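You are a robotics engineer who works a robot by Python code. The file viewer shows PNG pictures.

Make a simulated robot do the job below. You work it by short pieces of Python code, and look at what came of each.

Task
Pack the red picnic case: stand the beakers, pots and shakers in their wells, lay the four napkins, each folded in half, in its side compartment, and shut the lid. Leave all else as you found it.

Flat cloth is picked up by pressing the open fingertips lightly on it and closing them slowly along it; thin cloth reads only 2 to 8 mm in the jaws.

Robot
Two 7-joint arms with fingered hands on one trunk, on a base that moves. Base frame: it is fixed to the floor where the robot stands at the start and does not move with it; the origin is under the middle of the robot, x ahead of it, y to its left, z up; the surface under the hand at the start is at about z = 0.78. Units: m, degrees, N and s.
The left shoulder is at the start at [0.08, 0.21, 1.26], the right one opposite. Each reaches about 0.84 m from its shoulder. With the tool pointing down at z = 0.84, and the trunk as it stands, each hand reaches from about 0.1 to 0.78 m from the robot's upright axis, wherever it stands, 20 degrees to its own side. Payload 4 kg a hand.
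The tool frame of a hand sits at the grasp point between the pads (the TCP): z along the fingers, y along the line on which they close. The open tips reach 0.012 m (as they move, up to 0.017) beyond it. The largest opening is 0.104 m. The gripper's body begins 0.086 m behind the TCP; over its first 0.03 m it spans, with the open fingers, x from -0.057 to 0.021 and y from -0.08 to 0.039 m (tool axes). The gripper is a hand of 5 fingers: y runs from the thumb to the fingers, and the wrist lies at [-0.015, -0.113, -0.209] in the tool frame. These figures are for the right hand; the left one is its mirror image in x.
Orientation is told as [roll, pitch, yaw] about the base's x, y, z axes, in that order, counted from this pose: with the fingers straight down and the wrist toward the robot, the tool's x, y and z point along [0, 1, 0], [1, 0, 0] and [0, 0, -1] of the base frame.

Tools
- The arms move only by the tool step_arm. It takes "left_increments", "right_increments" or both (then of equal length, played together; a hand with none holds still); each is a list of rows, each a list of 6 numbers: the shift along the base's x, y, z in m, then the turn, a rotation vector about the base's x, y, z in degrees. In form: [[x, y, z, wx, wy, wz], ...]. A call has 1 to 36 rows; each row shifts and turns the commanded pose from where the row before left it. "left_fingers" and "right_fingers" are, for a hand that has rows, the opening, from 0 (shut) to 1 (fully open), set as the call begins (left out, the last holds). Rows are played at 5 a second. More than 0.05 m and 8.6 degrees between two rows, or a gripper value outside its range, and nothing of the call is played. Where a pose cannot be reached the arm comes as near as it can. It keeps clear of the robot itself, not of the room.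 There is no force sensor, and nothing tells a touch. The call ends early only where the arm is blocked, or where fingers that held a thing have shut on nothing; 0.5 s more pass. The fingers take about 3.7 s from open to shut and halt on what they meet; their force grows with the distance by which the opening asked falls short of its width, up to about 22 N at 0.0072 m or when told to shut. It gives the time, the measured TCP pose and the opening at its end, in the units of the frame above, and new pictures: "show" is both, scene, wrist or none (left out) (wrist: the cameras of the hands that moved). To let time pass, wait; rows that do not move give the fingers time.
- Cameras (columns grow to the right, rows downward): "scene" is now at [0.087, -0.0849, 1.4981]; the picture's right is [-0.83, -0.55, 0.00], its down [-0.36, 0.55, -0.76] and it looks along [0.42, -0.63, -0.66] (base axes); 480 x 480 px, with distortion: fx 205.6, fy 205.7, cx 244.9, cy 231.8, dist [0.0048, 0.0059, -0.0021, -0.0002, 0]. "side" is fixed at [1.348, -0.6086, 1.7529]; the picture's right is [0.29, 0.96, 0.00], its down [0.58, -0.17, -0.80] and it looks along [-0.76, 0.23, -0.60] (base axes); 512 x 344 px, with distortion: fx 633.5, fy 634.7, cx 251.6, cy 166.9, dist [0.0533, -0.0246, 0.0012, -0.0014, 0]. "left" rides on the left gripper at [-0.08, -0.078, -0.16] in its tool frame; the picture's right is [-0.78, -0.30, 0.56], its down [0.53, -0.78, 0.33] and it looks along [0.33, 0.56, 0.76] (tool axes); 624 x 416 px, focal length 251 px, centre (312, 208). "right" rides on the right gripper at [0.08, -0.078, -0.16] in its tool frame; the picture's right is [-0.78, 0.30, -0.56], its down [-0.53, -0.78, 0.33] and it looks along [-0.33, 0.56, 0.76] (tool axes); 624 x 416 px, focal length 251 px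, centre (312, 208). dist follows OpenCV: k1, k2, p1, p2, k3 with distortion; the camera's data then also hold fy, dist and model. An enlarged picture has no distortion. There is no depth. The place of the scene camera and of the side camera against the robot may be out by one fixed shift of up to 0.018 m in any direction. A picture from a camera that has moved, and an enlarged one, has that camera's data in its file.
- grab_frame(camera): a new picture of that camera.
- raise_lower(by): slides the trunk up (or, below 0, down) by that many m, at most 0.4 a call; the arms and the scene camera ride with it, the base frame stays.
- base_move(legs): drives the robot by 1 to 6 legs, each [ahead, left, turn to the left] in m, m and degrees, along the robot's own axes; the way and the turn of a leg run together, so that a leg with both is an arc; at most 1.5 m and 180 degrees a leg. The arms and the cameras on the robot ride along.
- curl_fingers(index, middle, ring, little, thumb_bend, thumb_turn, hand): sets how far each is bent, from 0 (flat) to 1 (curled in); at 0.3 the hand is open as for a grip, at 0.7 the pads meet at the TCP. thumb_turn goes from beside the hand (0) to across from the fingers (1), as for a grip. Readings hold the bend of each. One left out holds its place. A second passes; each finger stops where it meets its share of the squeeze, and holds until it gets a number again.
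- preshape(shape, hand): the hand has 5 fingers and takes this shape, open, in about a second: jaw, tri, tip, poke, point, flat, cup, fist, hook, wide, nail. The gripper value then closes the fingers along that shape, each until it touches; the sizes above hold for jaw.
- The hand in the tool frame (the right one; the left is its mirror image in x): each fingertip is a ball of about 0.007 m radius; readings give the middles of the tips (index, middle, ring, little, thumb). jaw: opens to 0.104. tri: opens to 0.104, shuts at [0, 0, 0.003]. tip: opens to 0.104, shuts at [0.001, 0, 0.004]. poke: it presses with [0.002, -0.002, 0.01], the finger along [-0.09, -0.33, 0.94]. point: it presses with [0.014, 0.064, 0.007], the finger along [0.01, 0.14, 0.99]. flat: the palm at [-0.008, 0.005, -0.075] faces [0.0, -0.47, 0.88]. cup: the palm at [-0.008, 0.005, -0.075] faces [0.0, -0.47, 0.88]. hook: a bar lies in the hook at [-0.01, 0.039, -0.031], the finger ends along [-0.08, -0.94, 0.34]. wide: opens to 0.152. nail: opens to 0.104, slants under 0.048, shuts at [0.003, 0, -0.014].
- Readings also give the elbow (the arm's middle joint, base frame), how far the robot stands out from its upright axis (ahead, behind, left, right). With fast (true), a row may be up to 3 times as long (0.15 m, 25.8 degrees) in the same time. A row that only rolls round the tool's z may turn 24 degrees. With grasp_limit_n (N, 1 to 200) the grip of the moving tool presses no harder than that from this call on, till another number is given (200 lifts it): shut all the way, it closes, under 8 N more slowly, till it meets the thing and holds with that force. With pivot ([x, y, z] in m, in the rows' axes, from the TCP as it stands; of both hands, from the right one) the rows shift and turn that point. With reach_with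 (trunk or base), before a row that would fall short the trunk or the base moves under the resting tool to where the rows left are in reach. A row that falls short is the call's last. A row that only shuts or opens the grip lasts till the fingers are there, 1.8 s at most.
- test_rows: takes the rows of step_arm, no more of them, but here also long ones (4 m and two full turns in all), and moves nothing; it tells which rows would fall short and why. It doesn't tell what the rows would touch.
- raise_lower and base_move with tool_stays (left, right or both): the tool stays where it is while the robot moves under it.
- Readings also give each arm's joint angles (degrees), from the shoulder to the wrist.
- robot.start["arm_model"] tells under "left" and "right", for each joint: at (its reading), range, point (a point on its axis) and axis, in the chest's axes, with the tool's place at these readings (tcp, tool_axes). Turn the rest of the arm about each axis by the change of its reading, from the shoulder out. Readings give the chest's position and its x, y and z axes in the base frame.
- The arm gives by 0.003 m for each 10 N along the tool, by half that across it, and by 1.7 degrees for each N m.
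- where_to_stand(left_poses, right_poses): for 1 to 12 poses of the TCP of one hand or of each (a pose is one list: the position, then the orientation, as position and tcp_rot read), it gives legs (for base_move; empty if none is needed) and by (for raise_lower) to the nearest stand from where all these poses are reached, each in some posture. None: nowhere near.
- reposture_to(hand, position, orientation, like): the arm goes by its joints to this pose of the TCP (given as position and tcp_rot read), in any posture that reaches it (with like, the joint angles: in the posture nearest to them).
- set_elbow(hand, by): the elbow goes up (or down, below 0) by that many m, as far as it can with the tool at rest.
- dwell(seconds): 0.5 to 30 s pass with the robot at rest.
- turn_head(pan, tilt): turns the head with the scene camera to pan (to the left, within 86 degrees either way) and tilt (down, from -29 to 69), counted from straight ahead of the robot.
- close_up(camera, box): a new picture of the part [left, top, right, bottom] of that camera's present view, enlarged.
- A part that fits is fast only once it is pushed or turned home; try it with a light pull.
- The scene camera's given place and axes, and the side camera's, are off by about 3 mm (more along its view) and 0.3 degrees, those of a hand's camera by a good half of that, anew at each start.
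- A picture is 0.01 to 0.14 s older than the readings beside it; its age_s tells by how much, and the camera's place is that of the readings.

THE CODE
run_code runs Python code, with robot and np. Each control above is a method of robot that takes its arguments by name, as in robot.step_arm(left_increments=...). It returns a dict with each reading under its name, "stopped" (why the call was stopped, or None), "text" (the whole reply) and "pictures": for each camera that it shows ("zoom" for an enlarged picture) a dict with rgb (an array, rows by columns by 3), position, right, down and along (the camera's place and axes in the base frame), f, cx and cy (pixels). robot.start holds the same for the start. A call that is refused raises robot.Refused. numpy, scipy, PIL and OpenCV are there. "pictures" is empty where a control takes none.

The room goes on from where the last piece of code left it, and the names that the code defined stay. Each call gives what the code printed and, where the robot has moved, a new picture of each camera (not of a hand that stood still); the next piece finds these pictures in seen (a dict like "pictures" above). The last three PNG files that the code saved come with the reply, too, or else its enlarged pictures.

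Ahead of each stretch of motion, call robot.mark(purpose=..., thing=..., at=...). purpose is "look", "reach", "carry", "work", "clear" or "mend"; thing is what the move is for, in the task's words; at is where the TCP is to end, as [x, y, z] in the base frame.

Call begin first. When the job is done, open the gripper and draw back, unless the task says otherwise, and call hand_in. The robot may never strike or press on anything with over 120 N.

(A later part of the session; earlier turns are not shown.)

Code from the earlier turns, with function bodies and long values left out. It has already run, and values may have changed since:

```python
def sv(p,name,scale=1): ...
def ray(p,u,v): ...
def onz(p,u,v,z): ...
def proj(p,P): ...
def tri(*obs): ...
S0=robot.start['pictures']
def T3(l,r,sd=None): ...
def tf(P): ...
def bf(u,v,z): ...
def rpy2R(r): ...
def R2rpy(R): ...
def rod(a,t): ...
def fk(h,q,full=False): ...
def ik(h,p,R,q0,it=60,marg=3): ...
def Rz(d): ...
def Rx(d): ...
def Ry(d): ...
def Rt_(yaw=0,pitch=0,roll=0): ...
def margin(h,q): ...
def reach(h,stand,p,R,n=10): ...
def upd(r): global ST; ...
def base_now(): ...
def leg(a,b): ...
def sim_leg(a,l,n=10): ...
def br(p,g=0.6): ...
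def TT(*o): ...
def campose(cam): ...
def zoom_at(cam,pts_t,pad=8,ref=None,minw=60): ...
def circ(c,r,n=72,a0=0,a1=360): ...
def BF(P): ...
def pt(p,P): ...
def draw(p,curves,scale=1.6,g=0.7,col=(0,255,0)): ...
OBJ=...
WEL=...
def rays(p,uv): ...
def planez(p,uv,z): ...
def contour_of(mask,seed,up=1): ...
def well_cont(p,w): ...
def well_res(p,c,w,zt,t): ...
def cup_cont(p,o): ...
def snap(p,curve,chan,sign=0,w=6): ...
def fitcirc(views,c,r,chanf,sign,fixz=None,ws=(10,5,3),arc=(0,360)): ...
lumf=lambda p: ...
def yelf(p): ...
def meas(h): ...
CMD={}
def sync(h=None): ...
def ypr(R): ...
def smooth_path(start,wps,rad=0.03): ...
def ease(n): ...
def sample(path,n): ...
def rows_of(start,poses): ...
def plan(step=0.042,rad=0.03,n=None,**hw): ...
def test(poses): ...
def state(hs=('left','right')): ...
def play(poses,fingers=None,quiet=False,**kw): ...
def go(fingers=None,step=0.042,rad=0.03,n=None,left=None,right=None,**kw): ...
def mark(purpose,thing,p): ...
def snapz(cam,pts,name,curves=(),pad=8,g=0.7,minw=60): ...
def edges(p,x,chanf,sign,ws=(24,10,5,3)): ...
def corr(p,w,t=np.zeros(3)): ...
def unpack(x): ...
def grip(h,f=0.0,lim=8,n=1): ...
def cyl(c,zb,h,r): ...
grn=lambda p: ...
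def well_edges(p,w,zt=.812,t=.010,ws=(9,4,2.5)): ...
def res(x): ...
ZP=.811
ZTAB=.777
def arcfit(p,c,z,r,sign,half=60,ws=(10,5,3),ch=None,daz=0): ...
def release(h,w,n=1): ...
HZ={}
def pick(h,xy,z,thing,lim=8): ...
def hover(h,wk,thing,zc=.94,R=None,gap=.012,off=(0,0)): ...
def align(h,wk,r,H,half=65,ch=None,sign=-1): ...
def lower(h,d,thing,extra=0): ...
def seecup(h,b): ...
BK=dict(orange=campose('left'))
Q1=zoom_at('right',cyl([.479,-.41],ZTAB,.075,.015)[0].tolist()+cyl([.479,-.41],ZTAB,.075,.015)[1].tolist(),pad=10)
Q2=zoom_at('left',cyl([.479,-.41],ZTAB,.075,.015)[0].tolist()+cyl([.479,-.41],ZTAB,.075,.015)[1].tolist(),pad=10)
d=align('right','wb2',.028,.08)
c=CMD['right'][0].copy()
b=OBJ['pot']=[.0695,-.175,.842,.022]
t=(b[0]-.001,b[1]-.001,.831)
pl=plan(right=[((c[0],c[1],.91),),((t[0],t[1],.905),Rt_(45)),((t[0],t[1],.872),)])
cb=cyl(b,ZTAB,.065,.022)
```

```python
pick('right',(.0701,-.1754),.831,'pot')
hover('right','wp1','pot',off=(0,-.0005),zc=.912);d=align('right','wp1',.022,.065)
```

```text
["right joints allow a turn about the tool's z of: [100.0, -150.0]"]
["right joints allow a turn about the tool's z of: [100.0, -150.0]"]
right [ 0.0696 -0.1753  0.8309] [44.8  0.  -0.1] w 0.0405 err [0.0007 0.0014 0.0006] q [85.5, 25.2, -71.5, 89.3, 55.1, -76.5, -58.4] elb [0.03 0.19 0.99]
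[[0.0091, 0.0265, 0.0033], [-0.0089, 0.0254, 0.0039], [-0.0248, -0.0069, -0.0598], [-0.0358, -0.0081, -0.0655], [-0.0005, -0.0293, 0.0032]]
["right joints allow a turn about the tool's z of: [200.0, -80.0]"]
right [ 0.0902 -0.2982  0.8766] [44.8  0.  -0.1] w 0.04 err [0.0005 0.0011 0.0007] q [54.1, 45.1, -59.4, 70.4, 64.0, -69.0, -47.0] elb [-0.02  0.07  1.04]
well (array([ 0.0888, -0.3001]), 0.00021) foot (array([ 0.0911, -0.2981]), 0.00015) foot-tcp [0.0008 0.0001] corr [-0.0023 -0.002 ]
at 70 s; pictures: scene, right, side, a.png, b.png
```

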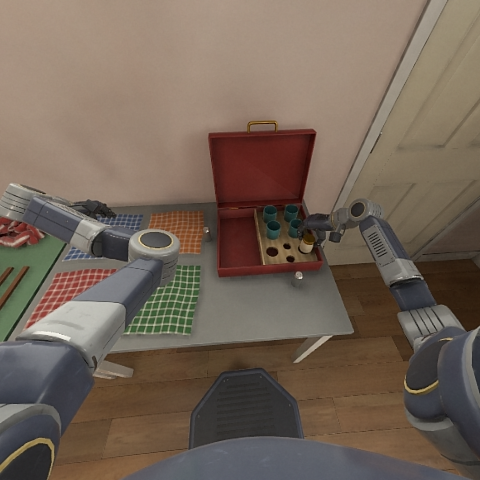

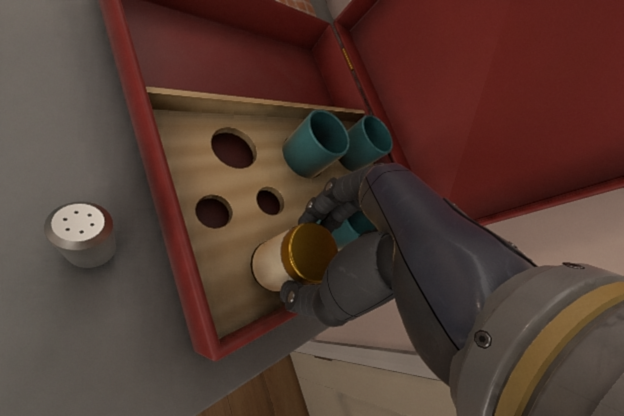

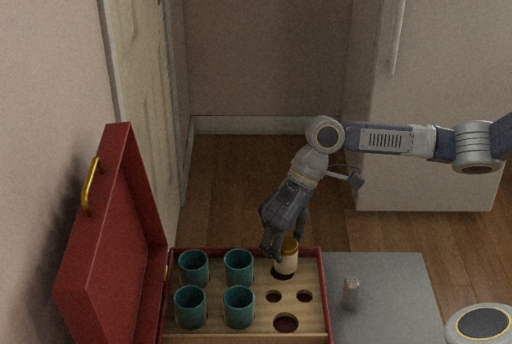

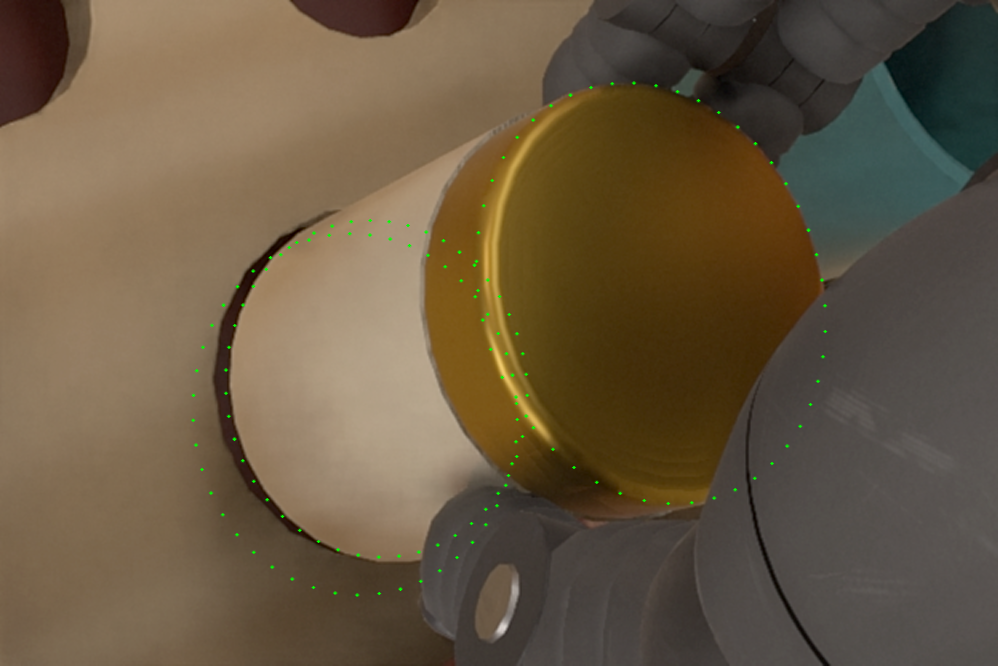

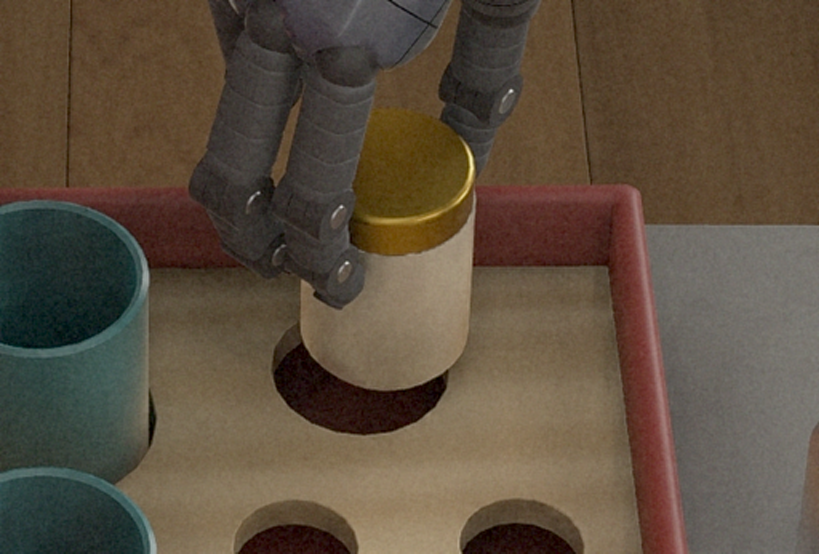

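```python
refR=campose('right');NW={}
for k in ['wp2','ws1','ws2']:
    p=zoom_at('right',circ(WEL[k],WEL[k][3]+.012,24),pad=6,ref=refR);w=list(WEL[k]);w[1]-=.005
    E1,E2,x=well_edges(p,w,zt=ZP,ws=(40,20,8,3));NW[k]=x;print(k,x,x-WEL[k][:2],len(E1),len(E2))
def rigid2(A,Bq):
    A=np.array(A);Bq=np.array(Bq);ca,cb_=A.mean(0),Bq.mean(0);H=(A-ca).T@(Bq-cb_);a=np.arctan2(H[0,1]-H[1,0],H[0,0]+H[1,1])
    Rm=np.array([[np.cos(a),-np.sin(a)],[np.sin(a),np.cos(a)]]);return (lambda x:Rm@(np.array(x[:2])-ca)+cb_),np.degrees(a)
f,a=rigid2([WEL[k][:2] for k in NW],list(NW.values()));print(a,f(WEL['wp1']))
WEL0={k:list(v) for k,v in WEL.items()}
for k in WEL: WEL[k][:2]=f(WEL0[k])
d=align('right','wp1',.022,.065)
sv(draw(campose('side'),[]),'c.png')
```

```text
wp2 [ 0.2192 -0.3031] [ 0.0004 -0.0047] 40 30
ws1 [ 0.1582 -0.2673] [ 0.0038 -0.0082] 34 30
ws2 [ 0.1556 -0.3234] [ 0.0009 -0.005 ] 40 30
-0.18085915015309126 [ 0.0924 -0.304 ]
well (array([ 0.0918, -0.3042]), 0.0001) foot (array([ 0.091 , -0.2981]), 0.00015) foot-tcp [0.0008 0.0001] corr [ 0.0008 -0.0061]
at 70 s; pictures: a.png, b.png, c.png
```

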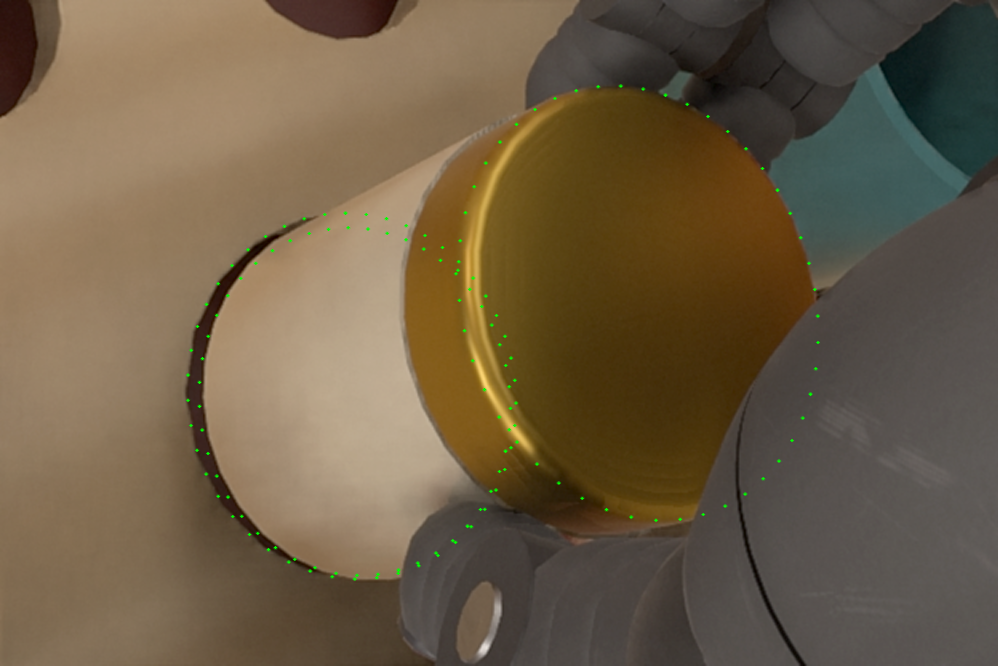

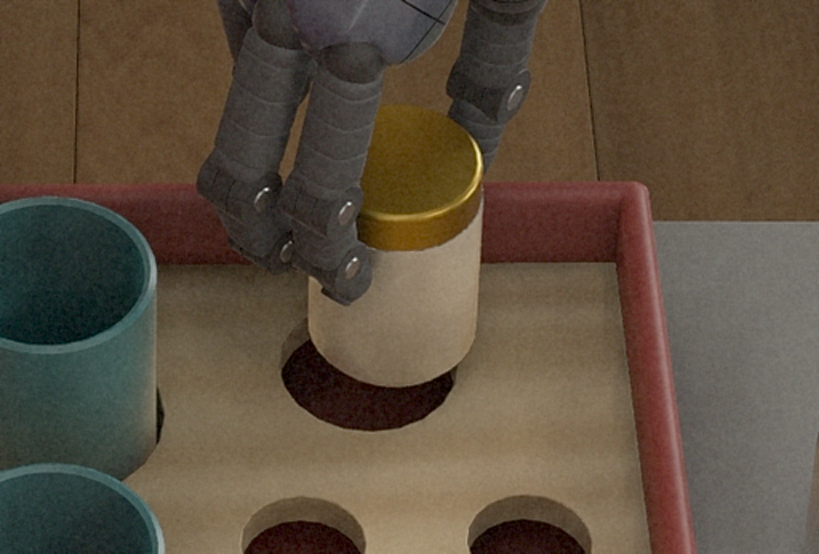

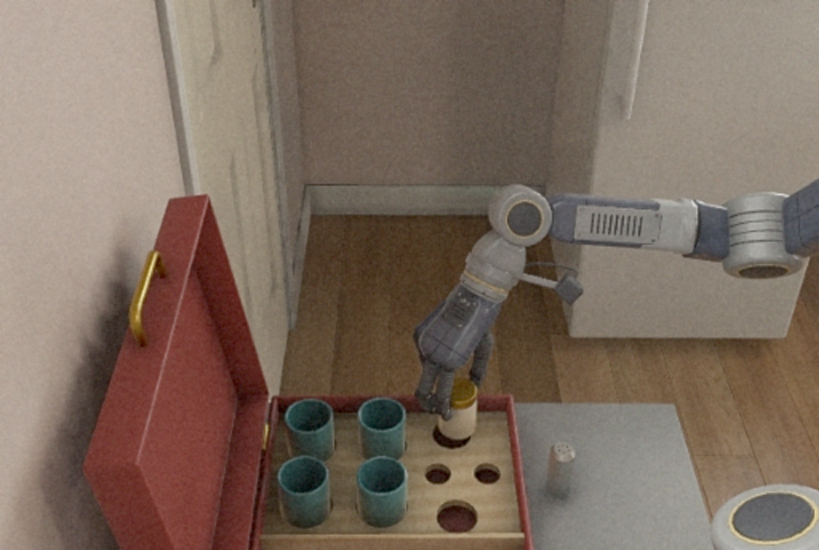

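```python
def lower(h,d,thing,extra=0):
    c0=CMD[h][0].copy();c=c0+[d[0],d[1],0];R=CMD[h][1];e=meas(h)[0][2]-CMD[h][0][2];ze=ZTAB+.0085+HZ[h]-e+extra
    mark('carry',thing,(c[0],c[1],ze))
    fs=(.1,.26,.45,.68,.89,1) if np.linalg.norm(d)<.003 else (.03,.1,.22,.4,.65,.88,1)
    play({h:[(np.array([c[0],c[1],c[2]+(ze-c[2])*f]),R) for f in fs]})
lower('right',d,'pot');snapz('side',np.vstack(cyl(WEL['wp1'],.8,.07,.05)),'a.png',pad=25)
snapz('right',np.vstack(cyl(WEL['wp1'],.8,.07,.03)),'b.png',pad=25)
```

```text
["right joints allow a turn about the tool's z of: [180.0, -60.0]"]
right [ 0.0911 -0.3042  0.8391] [44.8  0.  -0.1] w 0.04 err [0.0006 0.0012 0.0004] q [51.7, 43.2, -59.0, 64.1, 64.0, -64.6, -51.7] elb [-0.01  0.07  1.03]
at 72 s; pictures: scene, right, side, a.png, b.png
```

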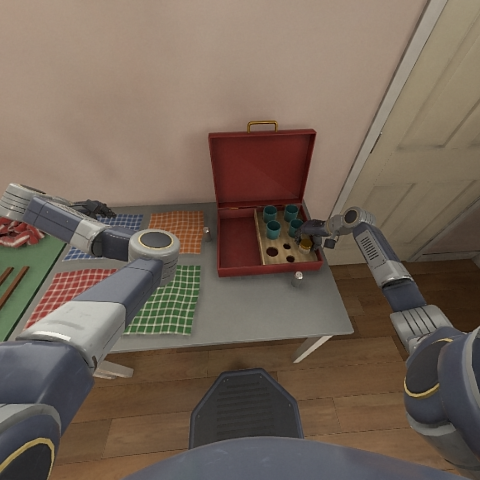

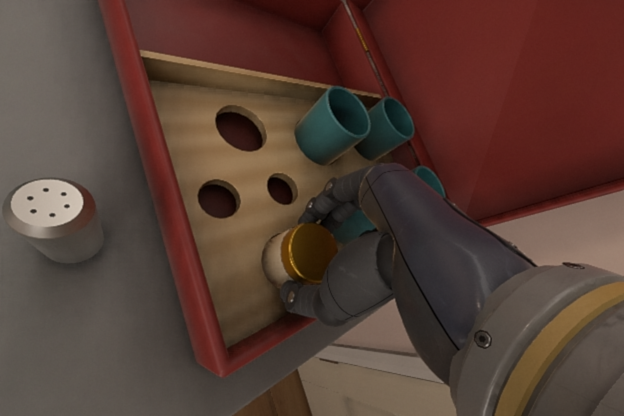

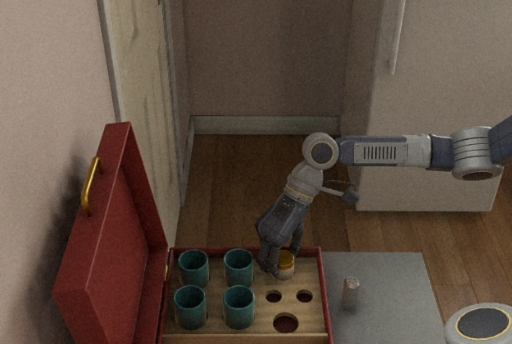

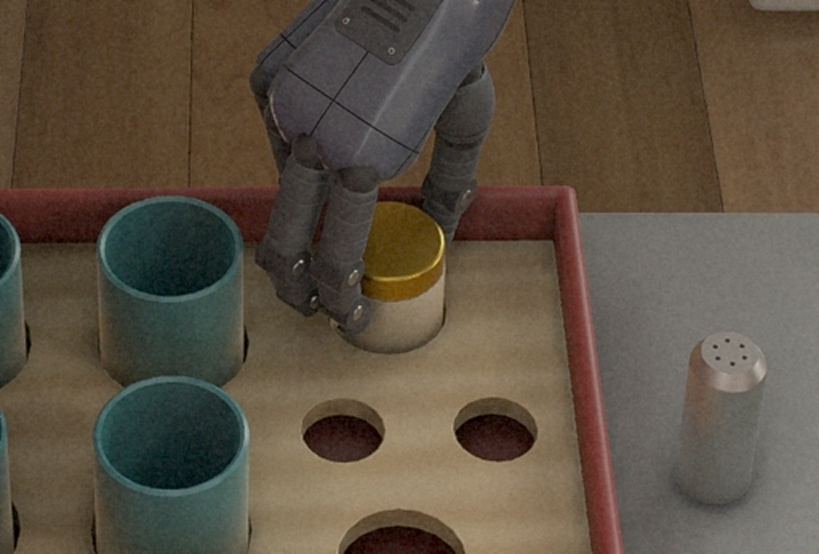

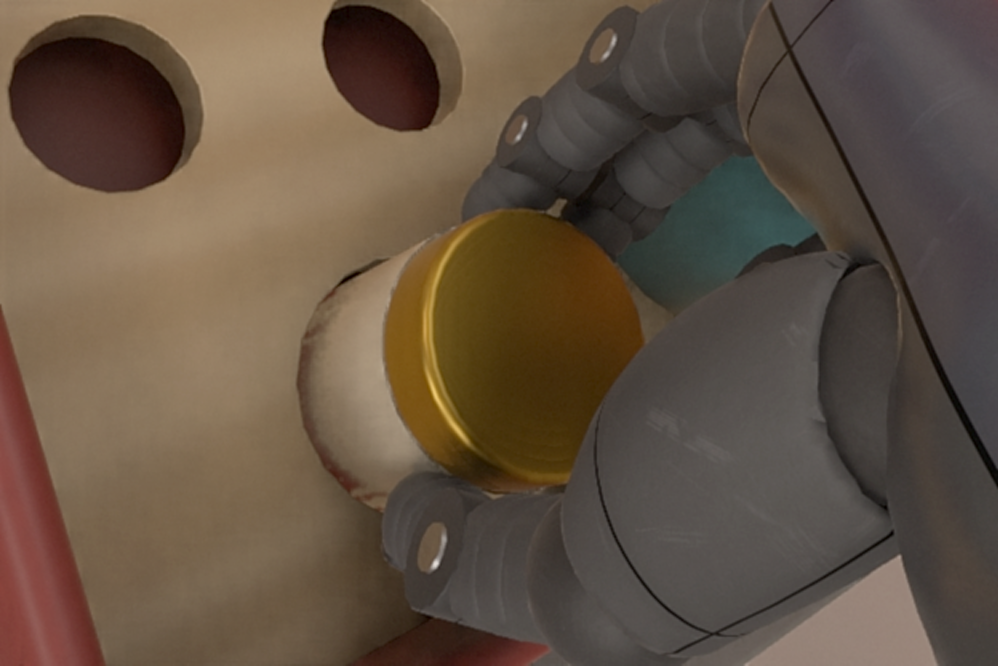

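```python
Q=zoom_at('right',circ([.151,-.173,.85],.018,24),pad=8)
x,e=fitcirc([Q],[.151,-.173,.8505],.0108,lumf,-1,fixz=.8505,ws=(30,12,5,3));print(x,e)
c=CMD['right'][0].copy()
mark('clear','pot',(c[0],c[1],.89));release('right',.052)
t=(x[0]-.001,x[1]-.001,.838);mark('reach','shaker',t)
pl=plan(right=[((c[0],c[1],.895),),((c[0]+.004,c[1]+.01,.905),),((t[0],t[1],.905),Rt_(15)),((t[0],t[1],.876),)],rad=.02,step=.035)
play(pl,fingers={'right':.042/.104})
cb=cyl(x,ZTAB,.0735,.0142);A1=snapz('right',np.vstack(cb),'b.png',cb,pad=30)
print(fitcirc([A1],x,.0108,lumf,-1,fixz=.8505,ws=(12,5,3)))
A2=snapz('side',np.vstack(cb),'c.png',pad=30)
```

```text
[ 0.1518 -0.1758  0.8505  0.011 ] 1.9966628341424632e-05
["right joints allow a turn about the tool's z of: [180.0, -60.0]"]
opened 0.0515
["right joints allow a turn about the tool's z of: [90.0, -200.0]"]
right [ 0.152  -0.1758  0.8771] [15.   0.1 -0.4] w 0.0425 err [0.0012 0.001  0.0011] q [90.6, 0.6, -79.6, 111.2, 15.3, -77.2, -23.8] elb [0.16 0.2  0.96]
(array([ 0.1511, -0.1747,  0.8505,  0.0112]), 8.261748906472806e-05)
at 76 s; pictures: scene, right, side, b.png, c.png
```

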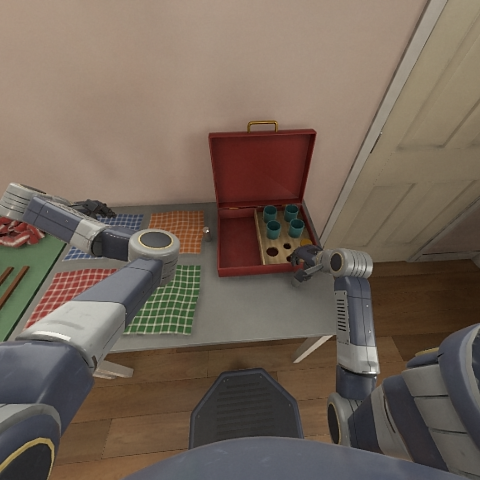

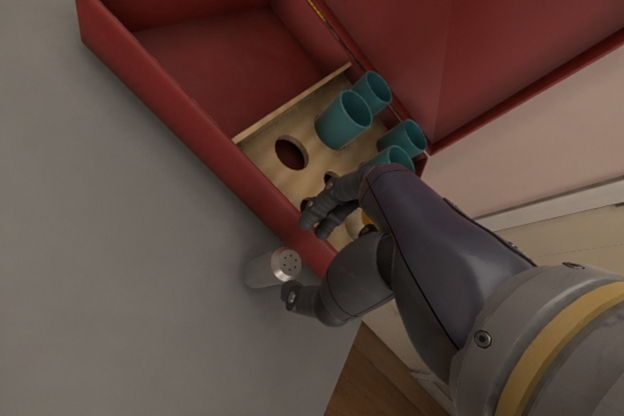

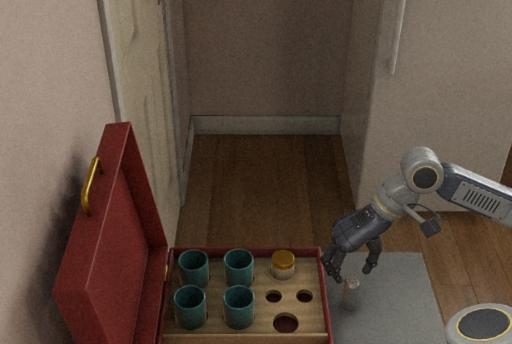

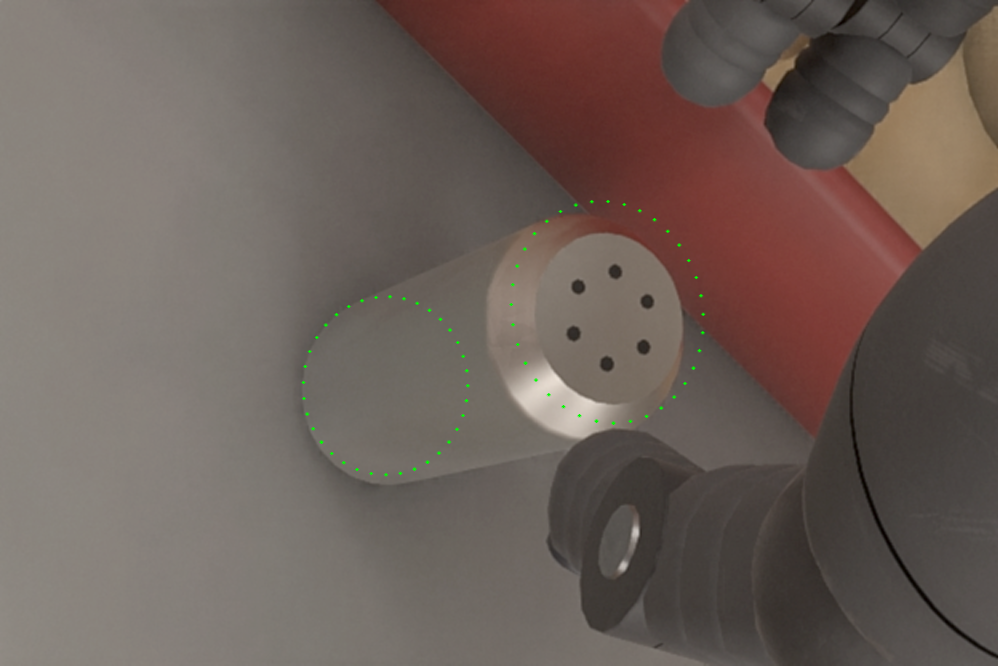

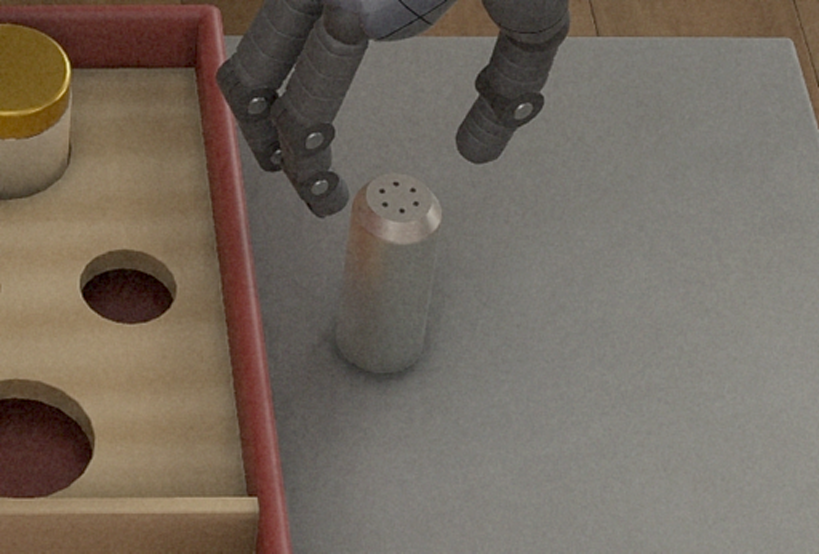

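```python
def hover(h,wk,thing,zc=.935,R=None,gap=.012,off=(0,0),via=()):
    p0=CMD[h][0].copy();w=WEL[wk];t=np.array([w[0]+off[0]-.001,w[1]+off[1]-.001,ZP+gap+HZ[h]-.001])
    mark('carry',thing,(t[0],t[1],ZTAB+.008+HZ[h]))
    R1=CMD[h][1];up=np.array([p0[0],p0[1],zc])
    a=sample(smooth_path(CMD[h],[(up,)]),max(4,int(np.ceil((zc-p0[2])/.03))+1))
    sav=CMD[h];CMD[h]=(up,R1);b=plan(**{h:list(via)+[((t[0],t[1],zc-.005),R),(t,)]},rad=.02,step=.036)[h];CMD[h]=sav
    pl={h:a+b};tx=test(pl).split('\n')[0]
    if 'every row' not in tx: print(test(pl));return
    play(pl)
pick('right',(.1513,-.1746),.837,'shaker')
WEL['ws2'][:2]=[.1556,-.3236]
hover('right','ws2','shaker',R=Rt_(0));d=align('right','ws2',.0146,.068)
```

```text
["right joints allow a turn about the tool's z of: [90.0, -200.0]"]
["right joints allow a turn about the tool's z of: [90.0, -200.0]"]
right [ 0.1517 -0.1738  0.8365] [15.   0.1 -0.1] w 0.024 err [0.0016 0.0018 0.0006] q [85.6, -9.6, -66.7, 105.9, 12.3, -71.4, -36.4] elb [0.21 0.21 0.97]
[[0.0086, 0.0174, 0.0038], [-0.009, 0.0177, 0.0045], [-0.025, -0.0067, -0.0604], [-0.0344, -0.0082, -0.0658], [-0.0004, -0.0209, 0.0032]]
["right joints allow a turn about the tool's z of: [130.0, -110.0]"]
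right [ 0.1558 -0.3229  0.8824] [ 0.  -0.1 -0.1] w 0.0235 err [0.0012 0.0017 0.0009] q [41.7, 36.8, -59.7, 83.3, 18.6, -67.0, 21.8] elb [0.03 0.06 1.01]
well (array([ 0.1555, -0.3242]), 6e-05) foot (array([ 0.1551, -0.3234]), 0.00011) foot-tcp [-0.0007 -0.0005] corr [ 0.0004 -0.0008]
at 82 s; pictures: scene, right, side, a.png, b.png
```

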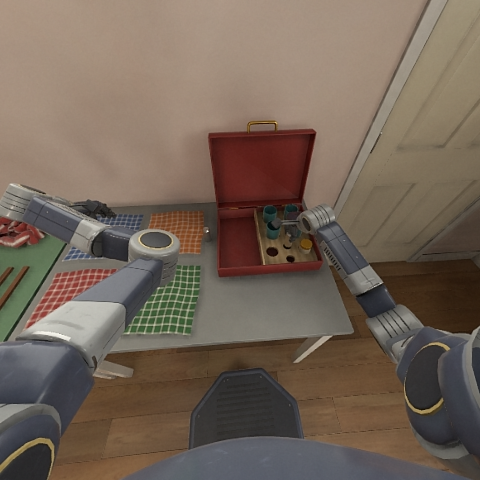

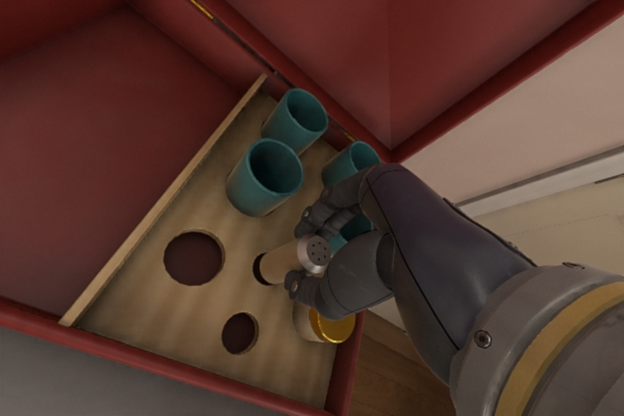

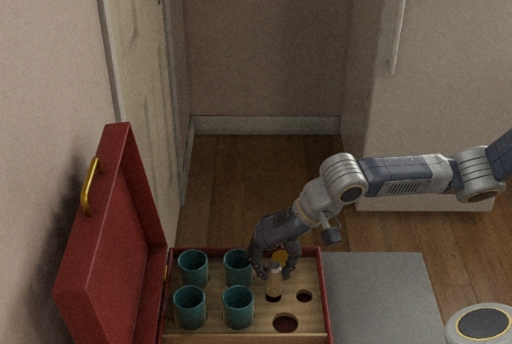

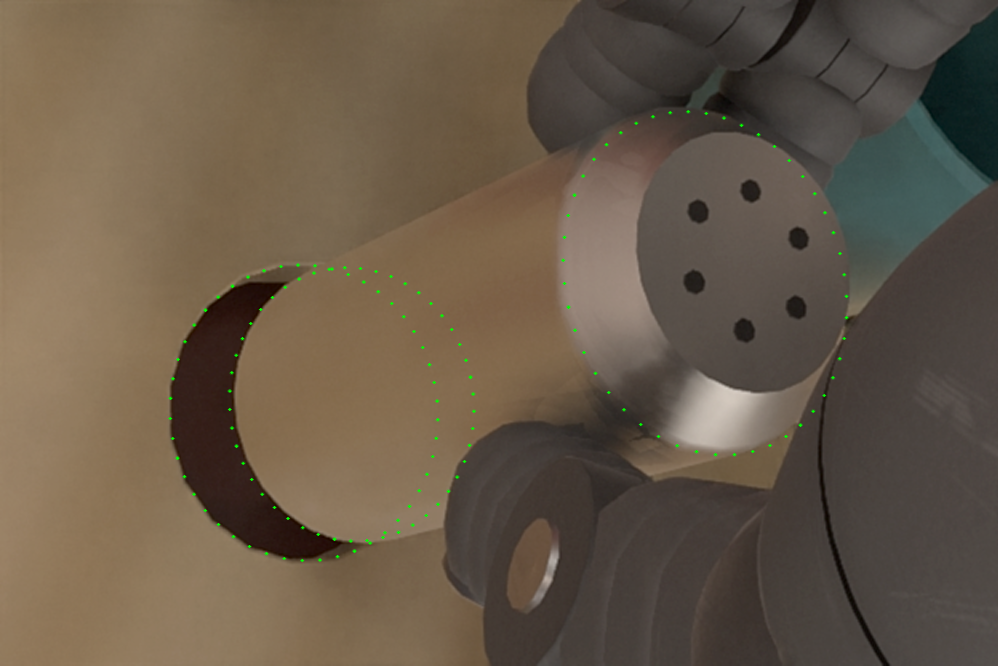

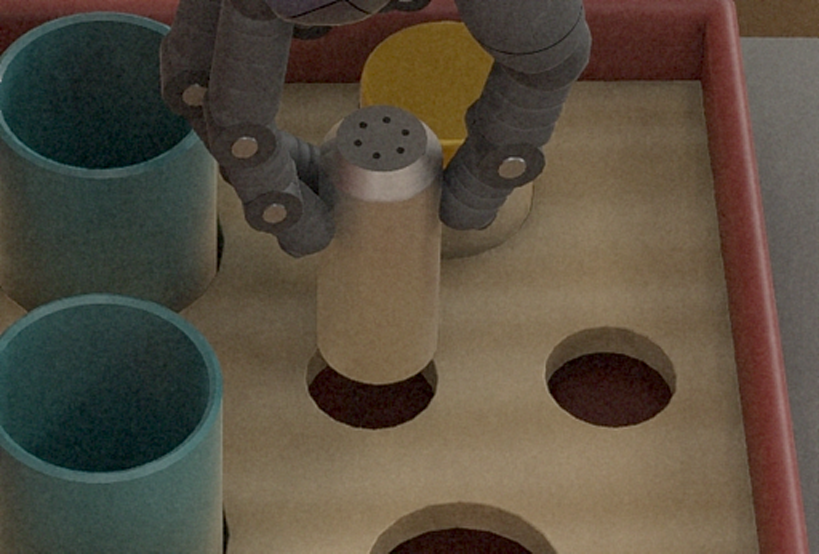

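```python
lower('right',d,'shaker');snapz('side',np.vstack(cyl(WEL['ws2'],.8,.07,.05)),'a.png',pad=25)
c=CMD['right'][0].copy()
mark('clear','shaker',(c[0],c[1],.90));release('right',.038)
sv(br(dict(rgb=S0['side']['rgb'][0:260,220:400]),.5),'b.png',4)
```

```text
["right joints allow a turn about the tool's z of: [120.0, -100.0]"]
right [ 0.1567 -0.3239  0.8449] [ 0.1 -0.1 -0.1] w 0.0235 err [0.0017 0.0015 0.0008] q [41.4, 33.9, -60.3, 78.6, 16.4, -60.9, 21.1] elb [0.04 0.07 1.01]
["right joints allow a turn about the tool's z of: [120.0, -100.0]"]
opened 0.0375
at 85 s; pictures: scene, right, side, a.png, b.png
```

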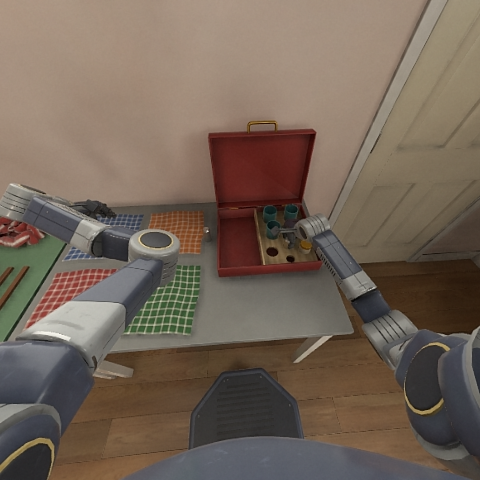

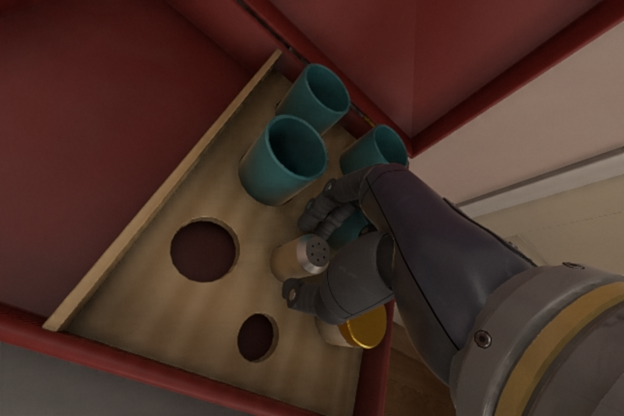

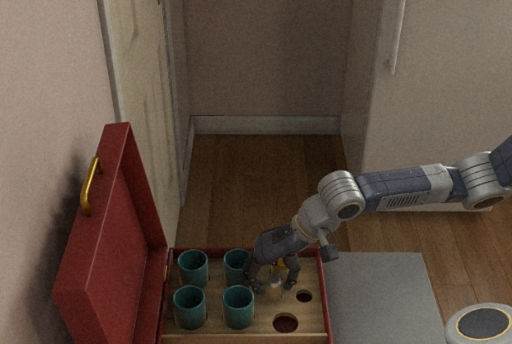

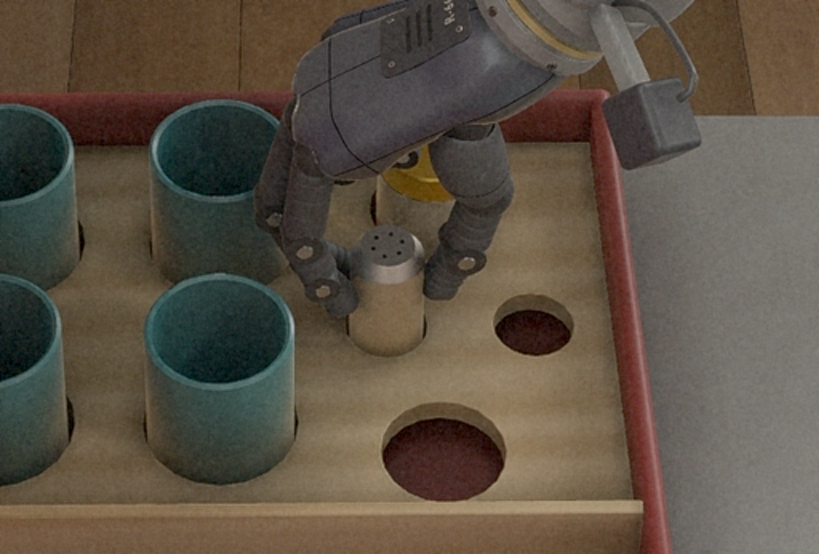

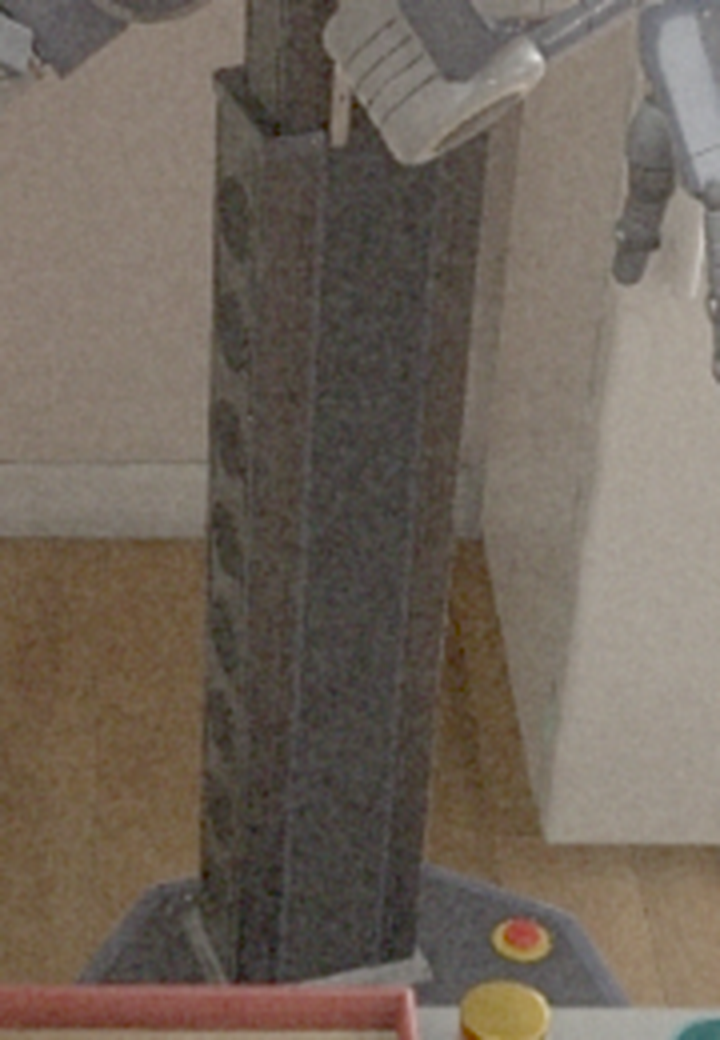

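```python
ps=S0['side']
def at_y(uv,y):
    o,d=ray(ps,220+uv[0]/4,uv[1]/4);return o+d*(y-o[1])/d[1]
for hw in (0.06,0.07,0.08): print(hw,at_y((262,140),-hw),at_y((485,125),hw),at_y((238,975),-hw),at_y((418,950),hw))
sc=campose('scene')
for z in (0.1,0.2,0.3): print(z,[tf(onz(sc,*uv,z))[:2] for uv in [(222,371),(264,369),(298,403),(191,417)]])
H1=zoom_at('scene',[[.03,-.6,1.2],[.44,-.6,1.1]],pad=8)
H2=zoom_at('side',[[.03,-.56,1.15],[.44,-.66,1.1],[.3,-.62,1.2]],pad=8)
H3=zoom_at('scene',[[.03,-.6,.9],[.44,-.21,.78],[.03,-.21,.78],[.44,-.6,.9]],pad=8)
sv(br(H1),'a.png',2);sv(br(H2),'b.png',2);sv(br(H3),'c.png',2)
```

```text
0.06 [-0.1576 -0.06    0.9926] [-0.0616  0.06    1.0303] [-0.1445 -0.06    0.2181] [-0.0443  0.06    0.3061]
0.07 [-0.1301 -0.07    1.0065] [-0.0826  0.07    1.0195] [-0.1173 -0.07    0.2461] [-0.0651  0.07    0.2845]
0.08 [-0.1027 -0.08    1.0203] [-0.1037  0.08    1.0087] [-0.0901 -0.08    0.2741] [-0.0859  0.08    0.2628]
0.1 [array([ 0.4752, -0.0046]), array([0.2396, 0.0032]), array([0.084 , 0.1602]), array([0.6289, 0.1738])]
0.2 [array([0.4667, 0.006 ]), array([0.2481, 0.0132]), array([0.1038, 0.1589]), array([0.6093, 0.1715])]
0.3 [array([0.4582, 0.0166]), array([0.2567, 0.0232]), array([0.1236, 0.1576]), array([0.5897, 0.1692])]
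at 85 s; pictures: a.png, b.png, c.png
```

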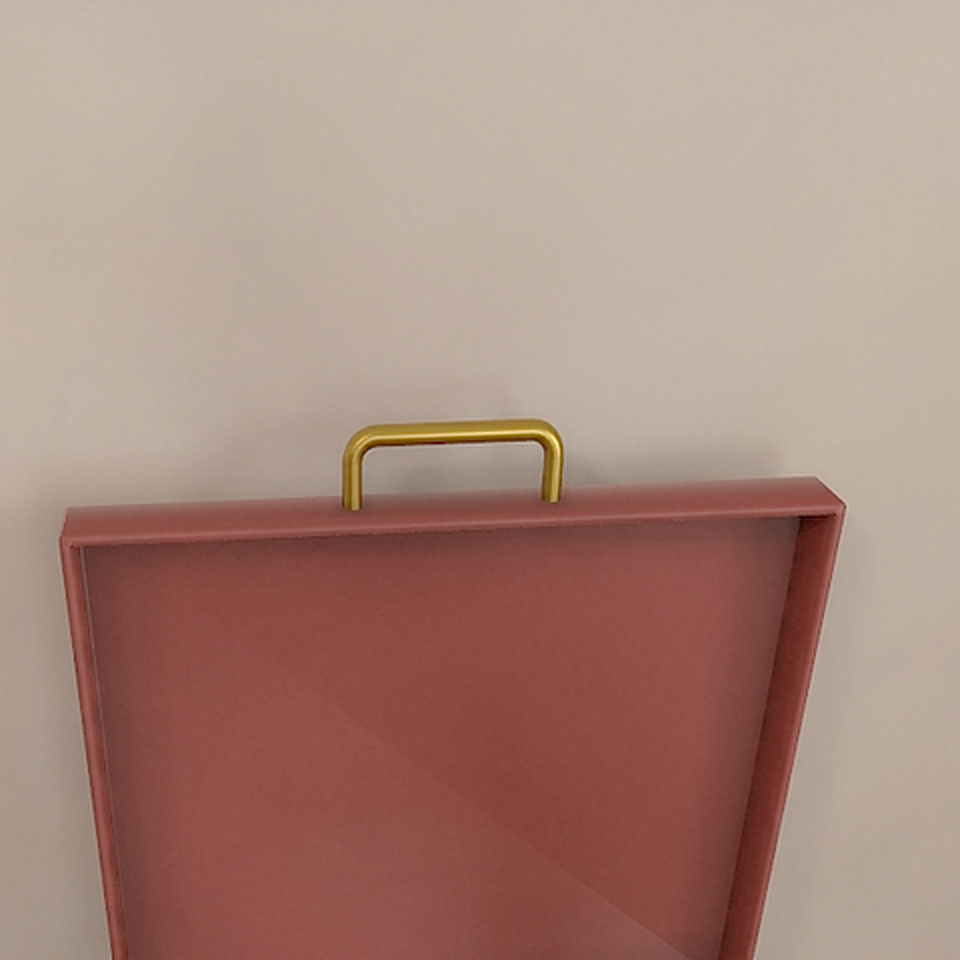

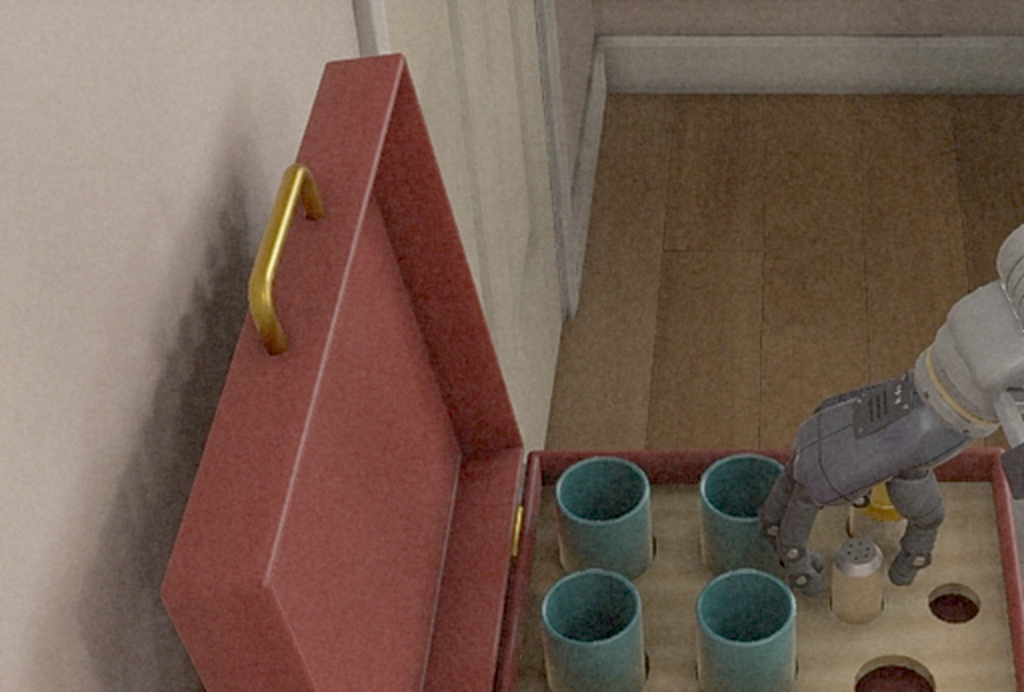

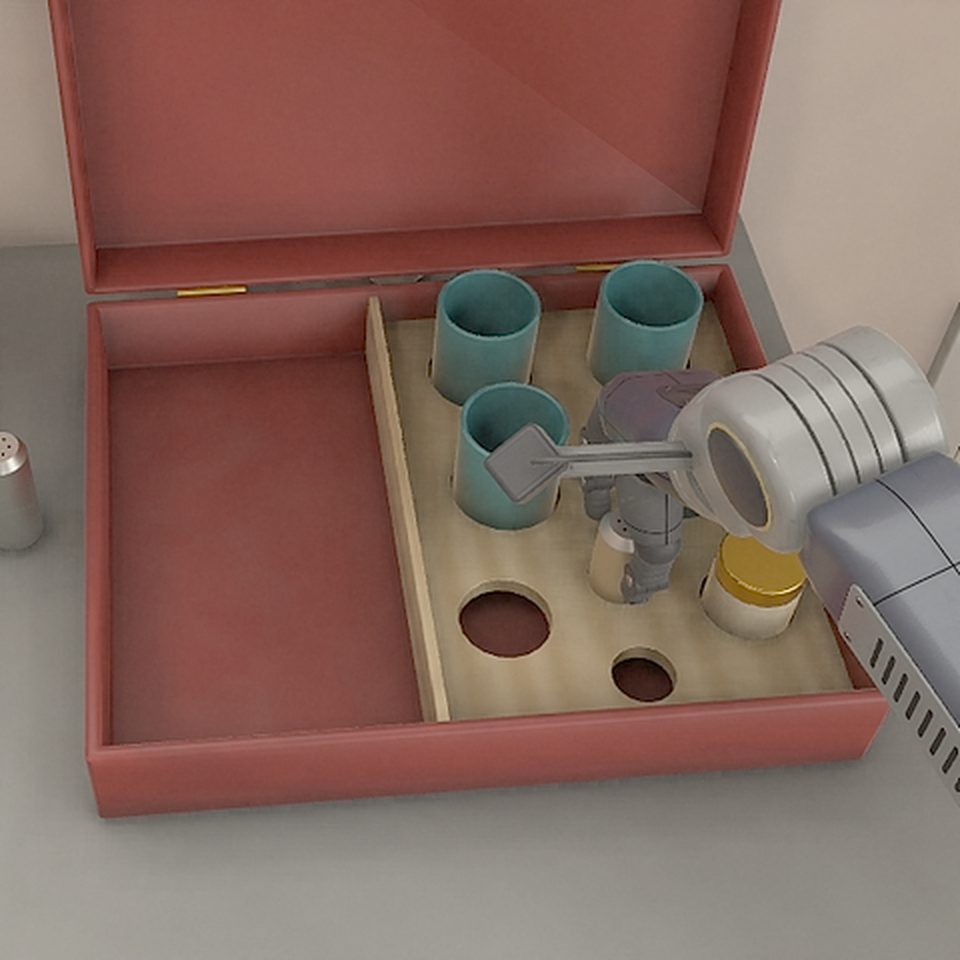

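```python
x=[.4793,-.4048];t=(x[0]-.001,x[1]-.001,.837);mark('reach','shaker',t)
upd(robot.preshape(shape='tri',hand='left'))
c=CMD['right'][0].copy()
pl=plan(right=[((c[0],c[1],.92),),((0.02,-.27,1.08),Rt_(0,-15))],left=[((t[0]+.03,t[1]+.01,.93),Rt_(-15)),((t[0],t[1],.905),),((t[0],t[1],.876),)],rad=.02,step=.034)
print(np.array([p[0] for p in pl['right']][:4]),Rt_(0,-15)[:,2]);print(test(pl).split('\n')[0])
play(pl,fingers={'left':.042/.104})
cb=cyl(x,ZTAB,.0735,.0146);A1=snapz('left',np.vstack(cb),'b.png',cb,pad=30)
print(fitcirc([A1],[*x,.8505],.011,lumf,-1,fixz=.8505,ws=(20,12,5,3)))
```

```text
[[ 0.155  -0.3254  0.8591]
 [ 0.155  -0.3254  0.8865]
 [ 0.1545 -0.3252  0.9136]
 [ 0.1418 -0.32    0.9356]] [ 0.     -0.2588 -0.9659]
every row is in reach
["left joints allow a turn about the tool's z of: [50.0, -80.0]", "right joints allow a turn about the tool's z of: [70.0, -190.0]"]
right [ 0.0217 -0.2686  1.0806] [  0.  -14.7  -0.3] w 0.0375 err [0.0017 0.0014 0.0006] q [63.8, 45.0, -45.9, 108.4, 38.4, -82.0, 5.2] elb [-0.03  0.1   1.04]
left [ 0.4804 -0.4047  0.876 ] [-14.9  -0.2   0. ] w 0.0423 err [ 0.0021  0.0011 -0.    ] q [-34.4, 59.8, 73.4, 54.0, -32.5, -54.2, -41.5] elb [ 0.42 -0.01  1.1 ]
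(array([ 0.4802, -0.405 ,  0.8505,  0.0113]), 0.000126093219109686)
at 90 s; pictures: scene, right, left, side, b.png
```

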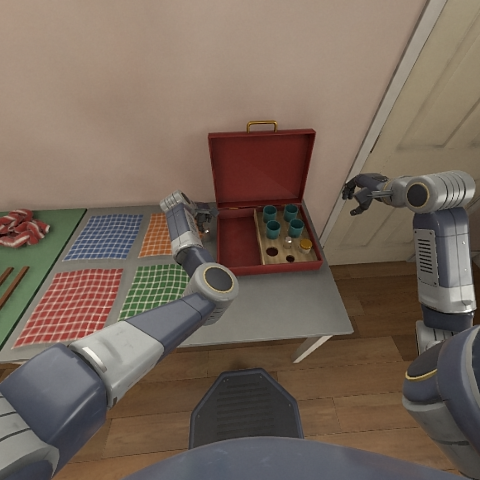

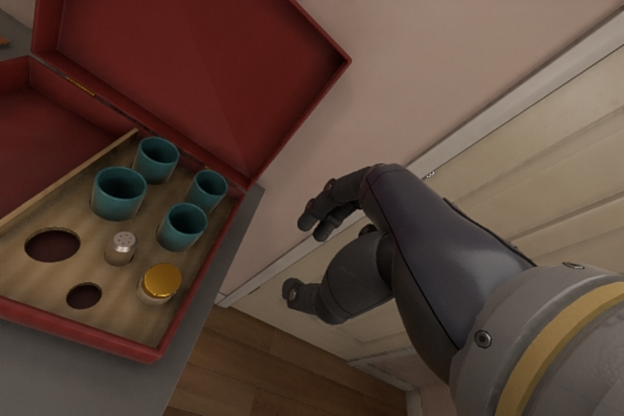

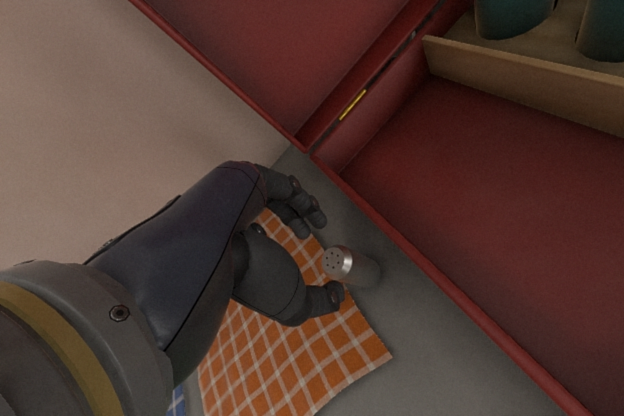

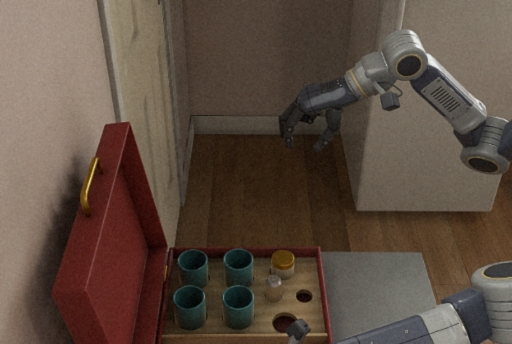

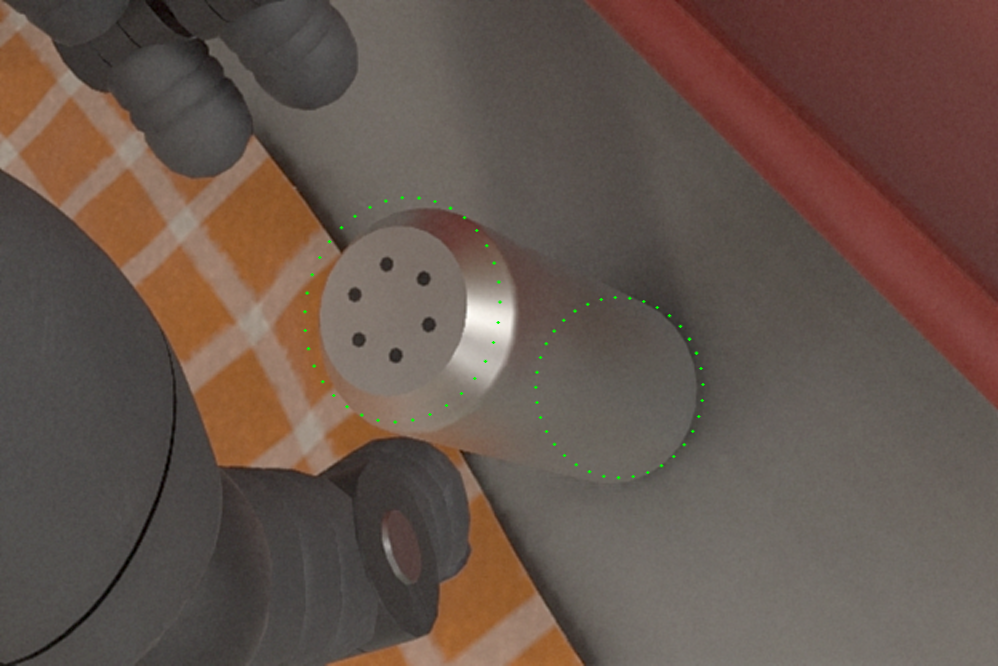

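```python
Q=zoom_at('right',circ([.156,-.264,.811],.03,24),pad=8);E1,E2,x=well_edges(Q,[.156,-.264,.811,.0166],zt=ZP,ws=(14,8,3));print(x)
WEL['ws1'][:2]=x
pick('left',(.4801,-.4048),.837,'shaker')
hover('left','ws1','shaker',R=Rt_(-50),zc=.94,via=[((.30,-.275,.94),Rt_(-35))]);d=align('left','ws1',.0146,.068)
```

```text
[ 0.1554 -0.2651]
["left joints allow a turn about the tool's z of: [50.0, -70.0]"]
["left joints allow a turn about the tool's z of: [50.0, -70.0]"]
left [ 0.4797 -0.4044  0.8371] [-14.9   0.    0. ] w 0.0232 err [0.0017 0.0015 0.0001] q [-32.4, 57.5, 75.0, 48.2, -31.7, -48.3, -42.1] elb [ 0.43 -0.01  1.1 ]
[[-0.0077, 0.018, 0.0036], [0.0084, 0.0177, 0.0045], [0.0249, -0.0066, -0.06], [0.0358, -0.0076, -0.0666], [-0.0002, -0.0213, 0.0029]]
["left joints allow a turn about the tool's z of: [50.0, -80.0]"]
left [ 0.1559 -0.2644  0.8822] [-49.8   0.3  -0.1] w 0.0243 err [0.0015 0.0017 0.0001] q [-64.1, 60.9, 68.7, 48.2, -32.5, -54.3, -38.9] elb [0.34 0.09 1.11]
well (array([ 0.1542, -0.2631]), 9e-05) foot (array([ 0.1564, -0.2654]), 0.00012) foot-tcp [ 0.0006 -0.001 ] corr [-0.0022  0.0023]
at 96 s; pictures: scene, left, side, a.png, b.png
```

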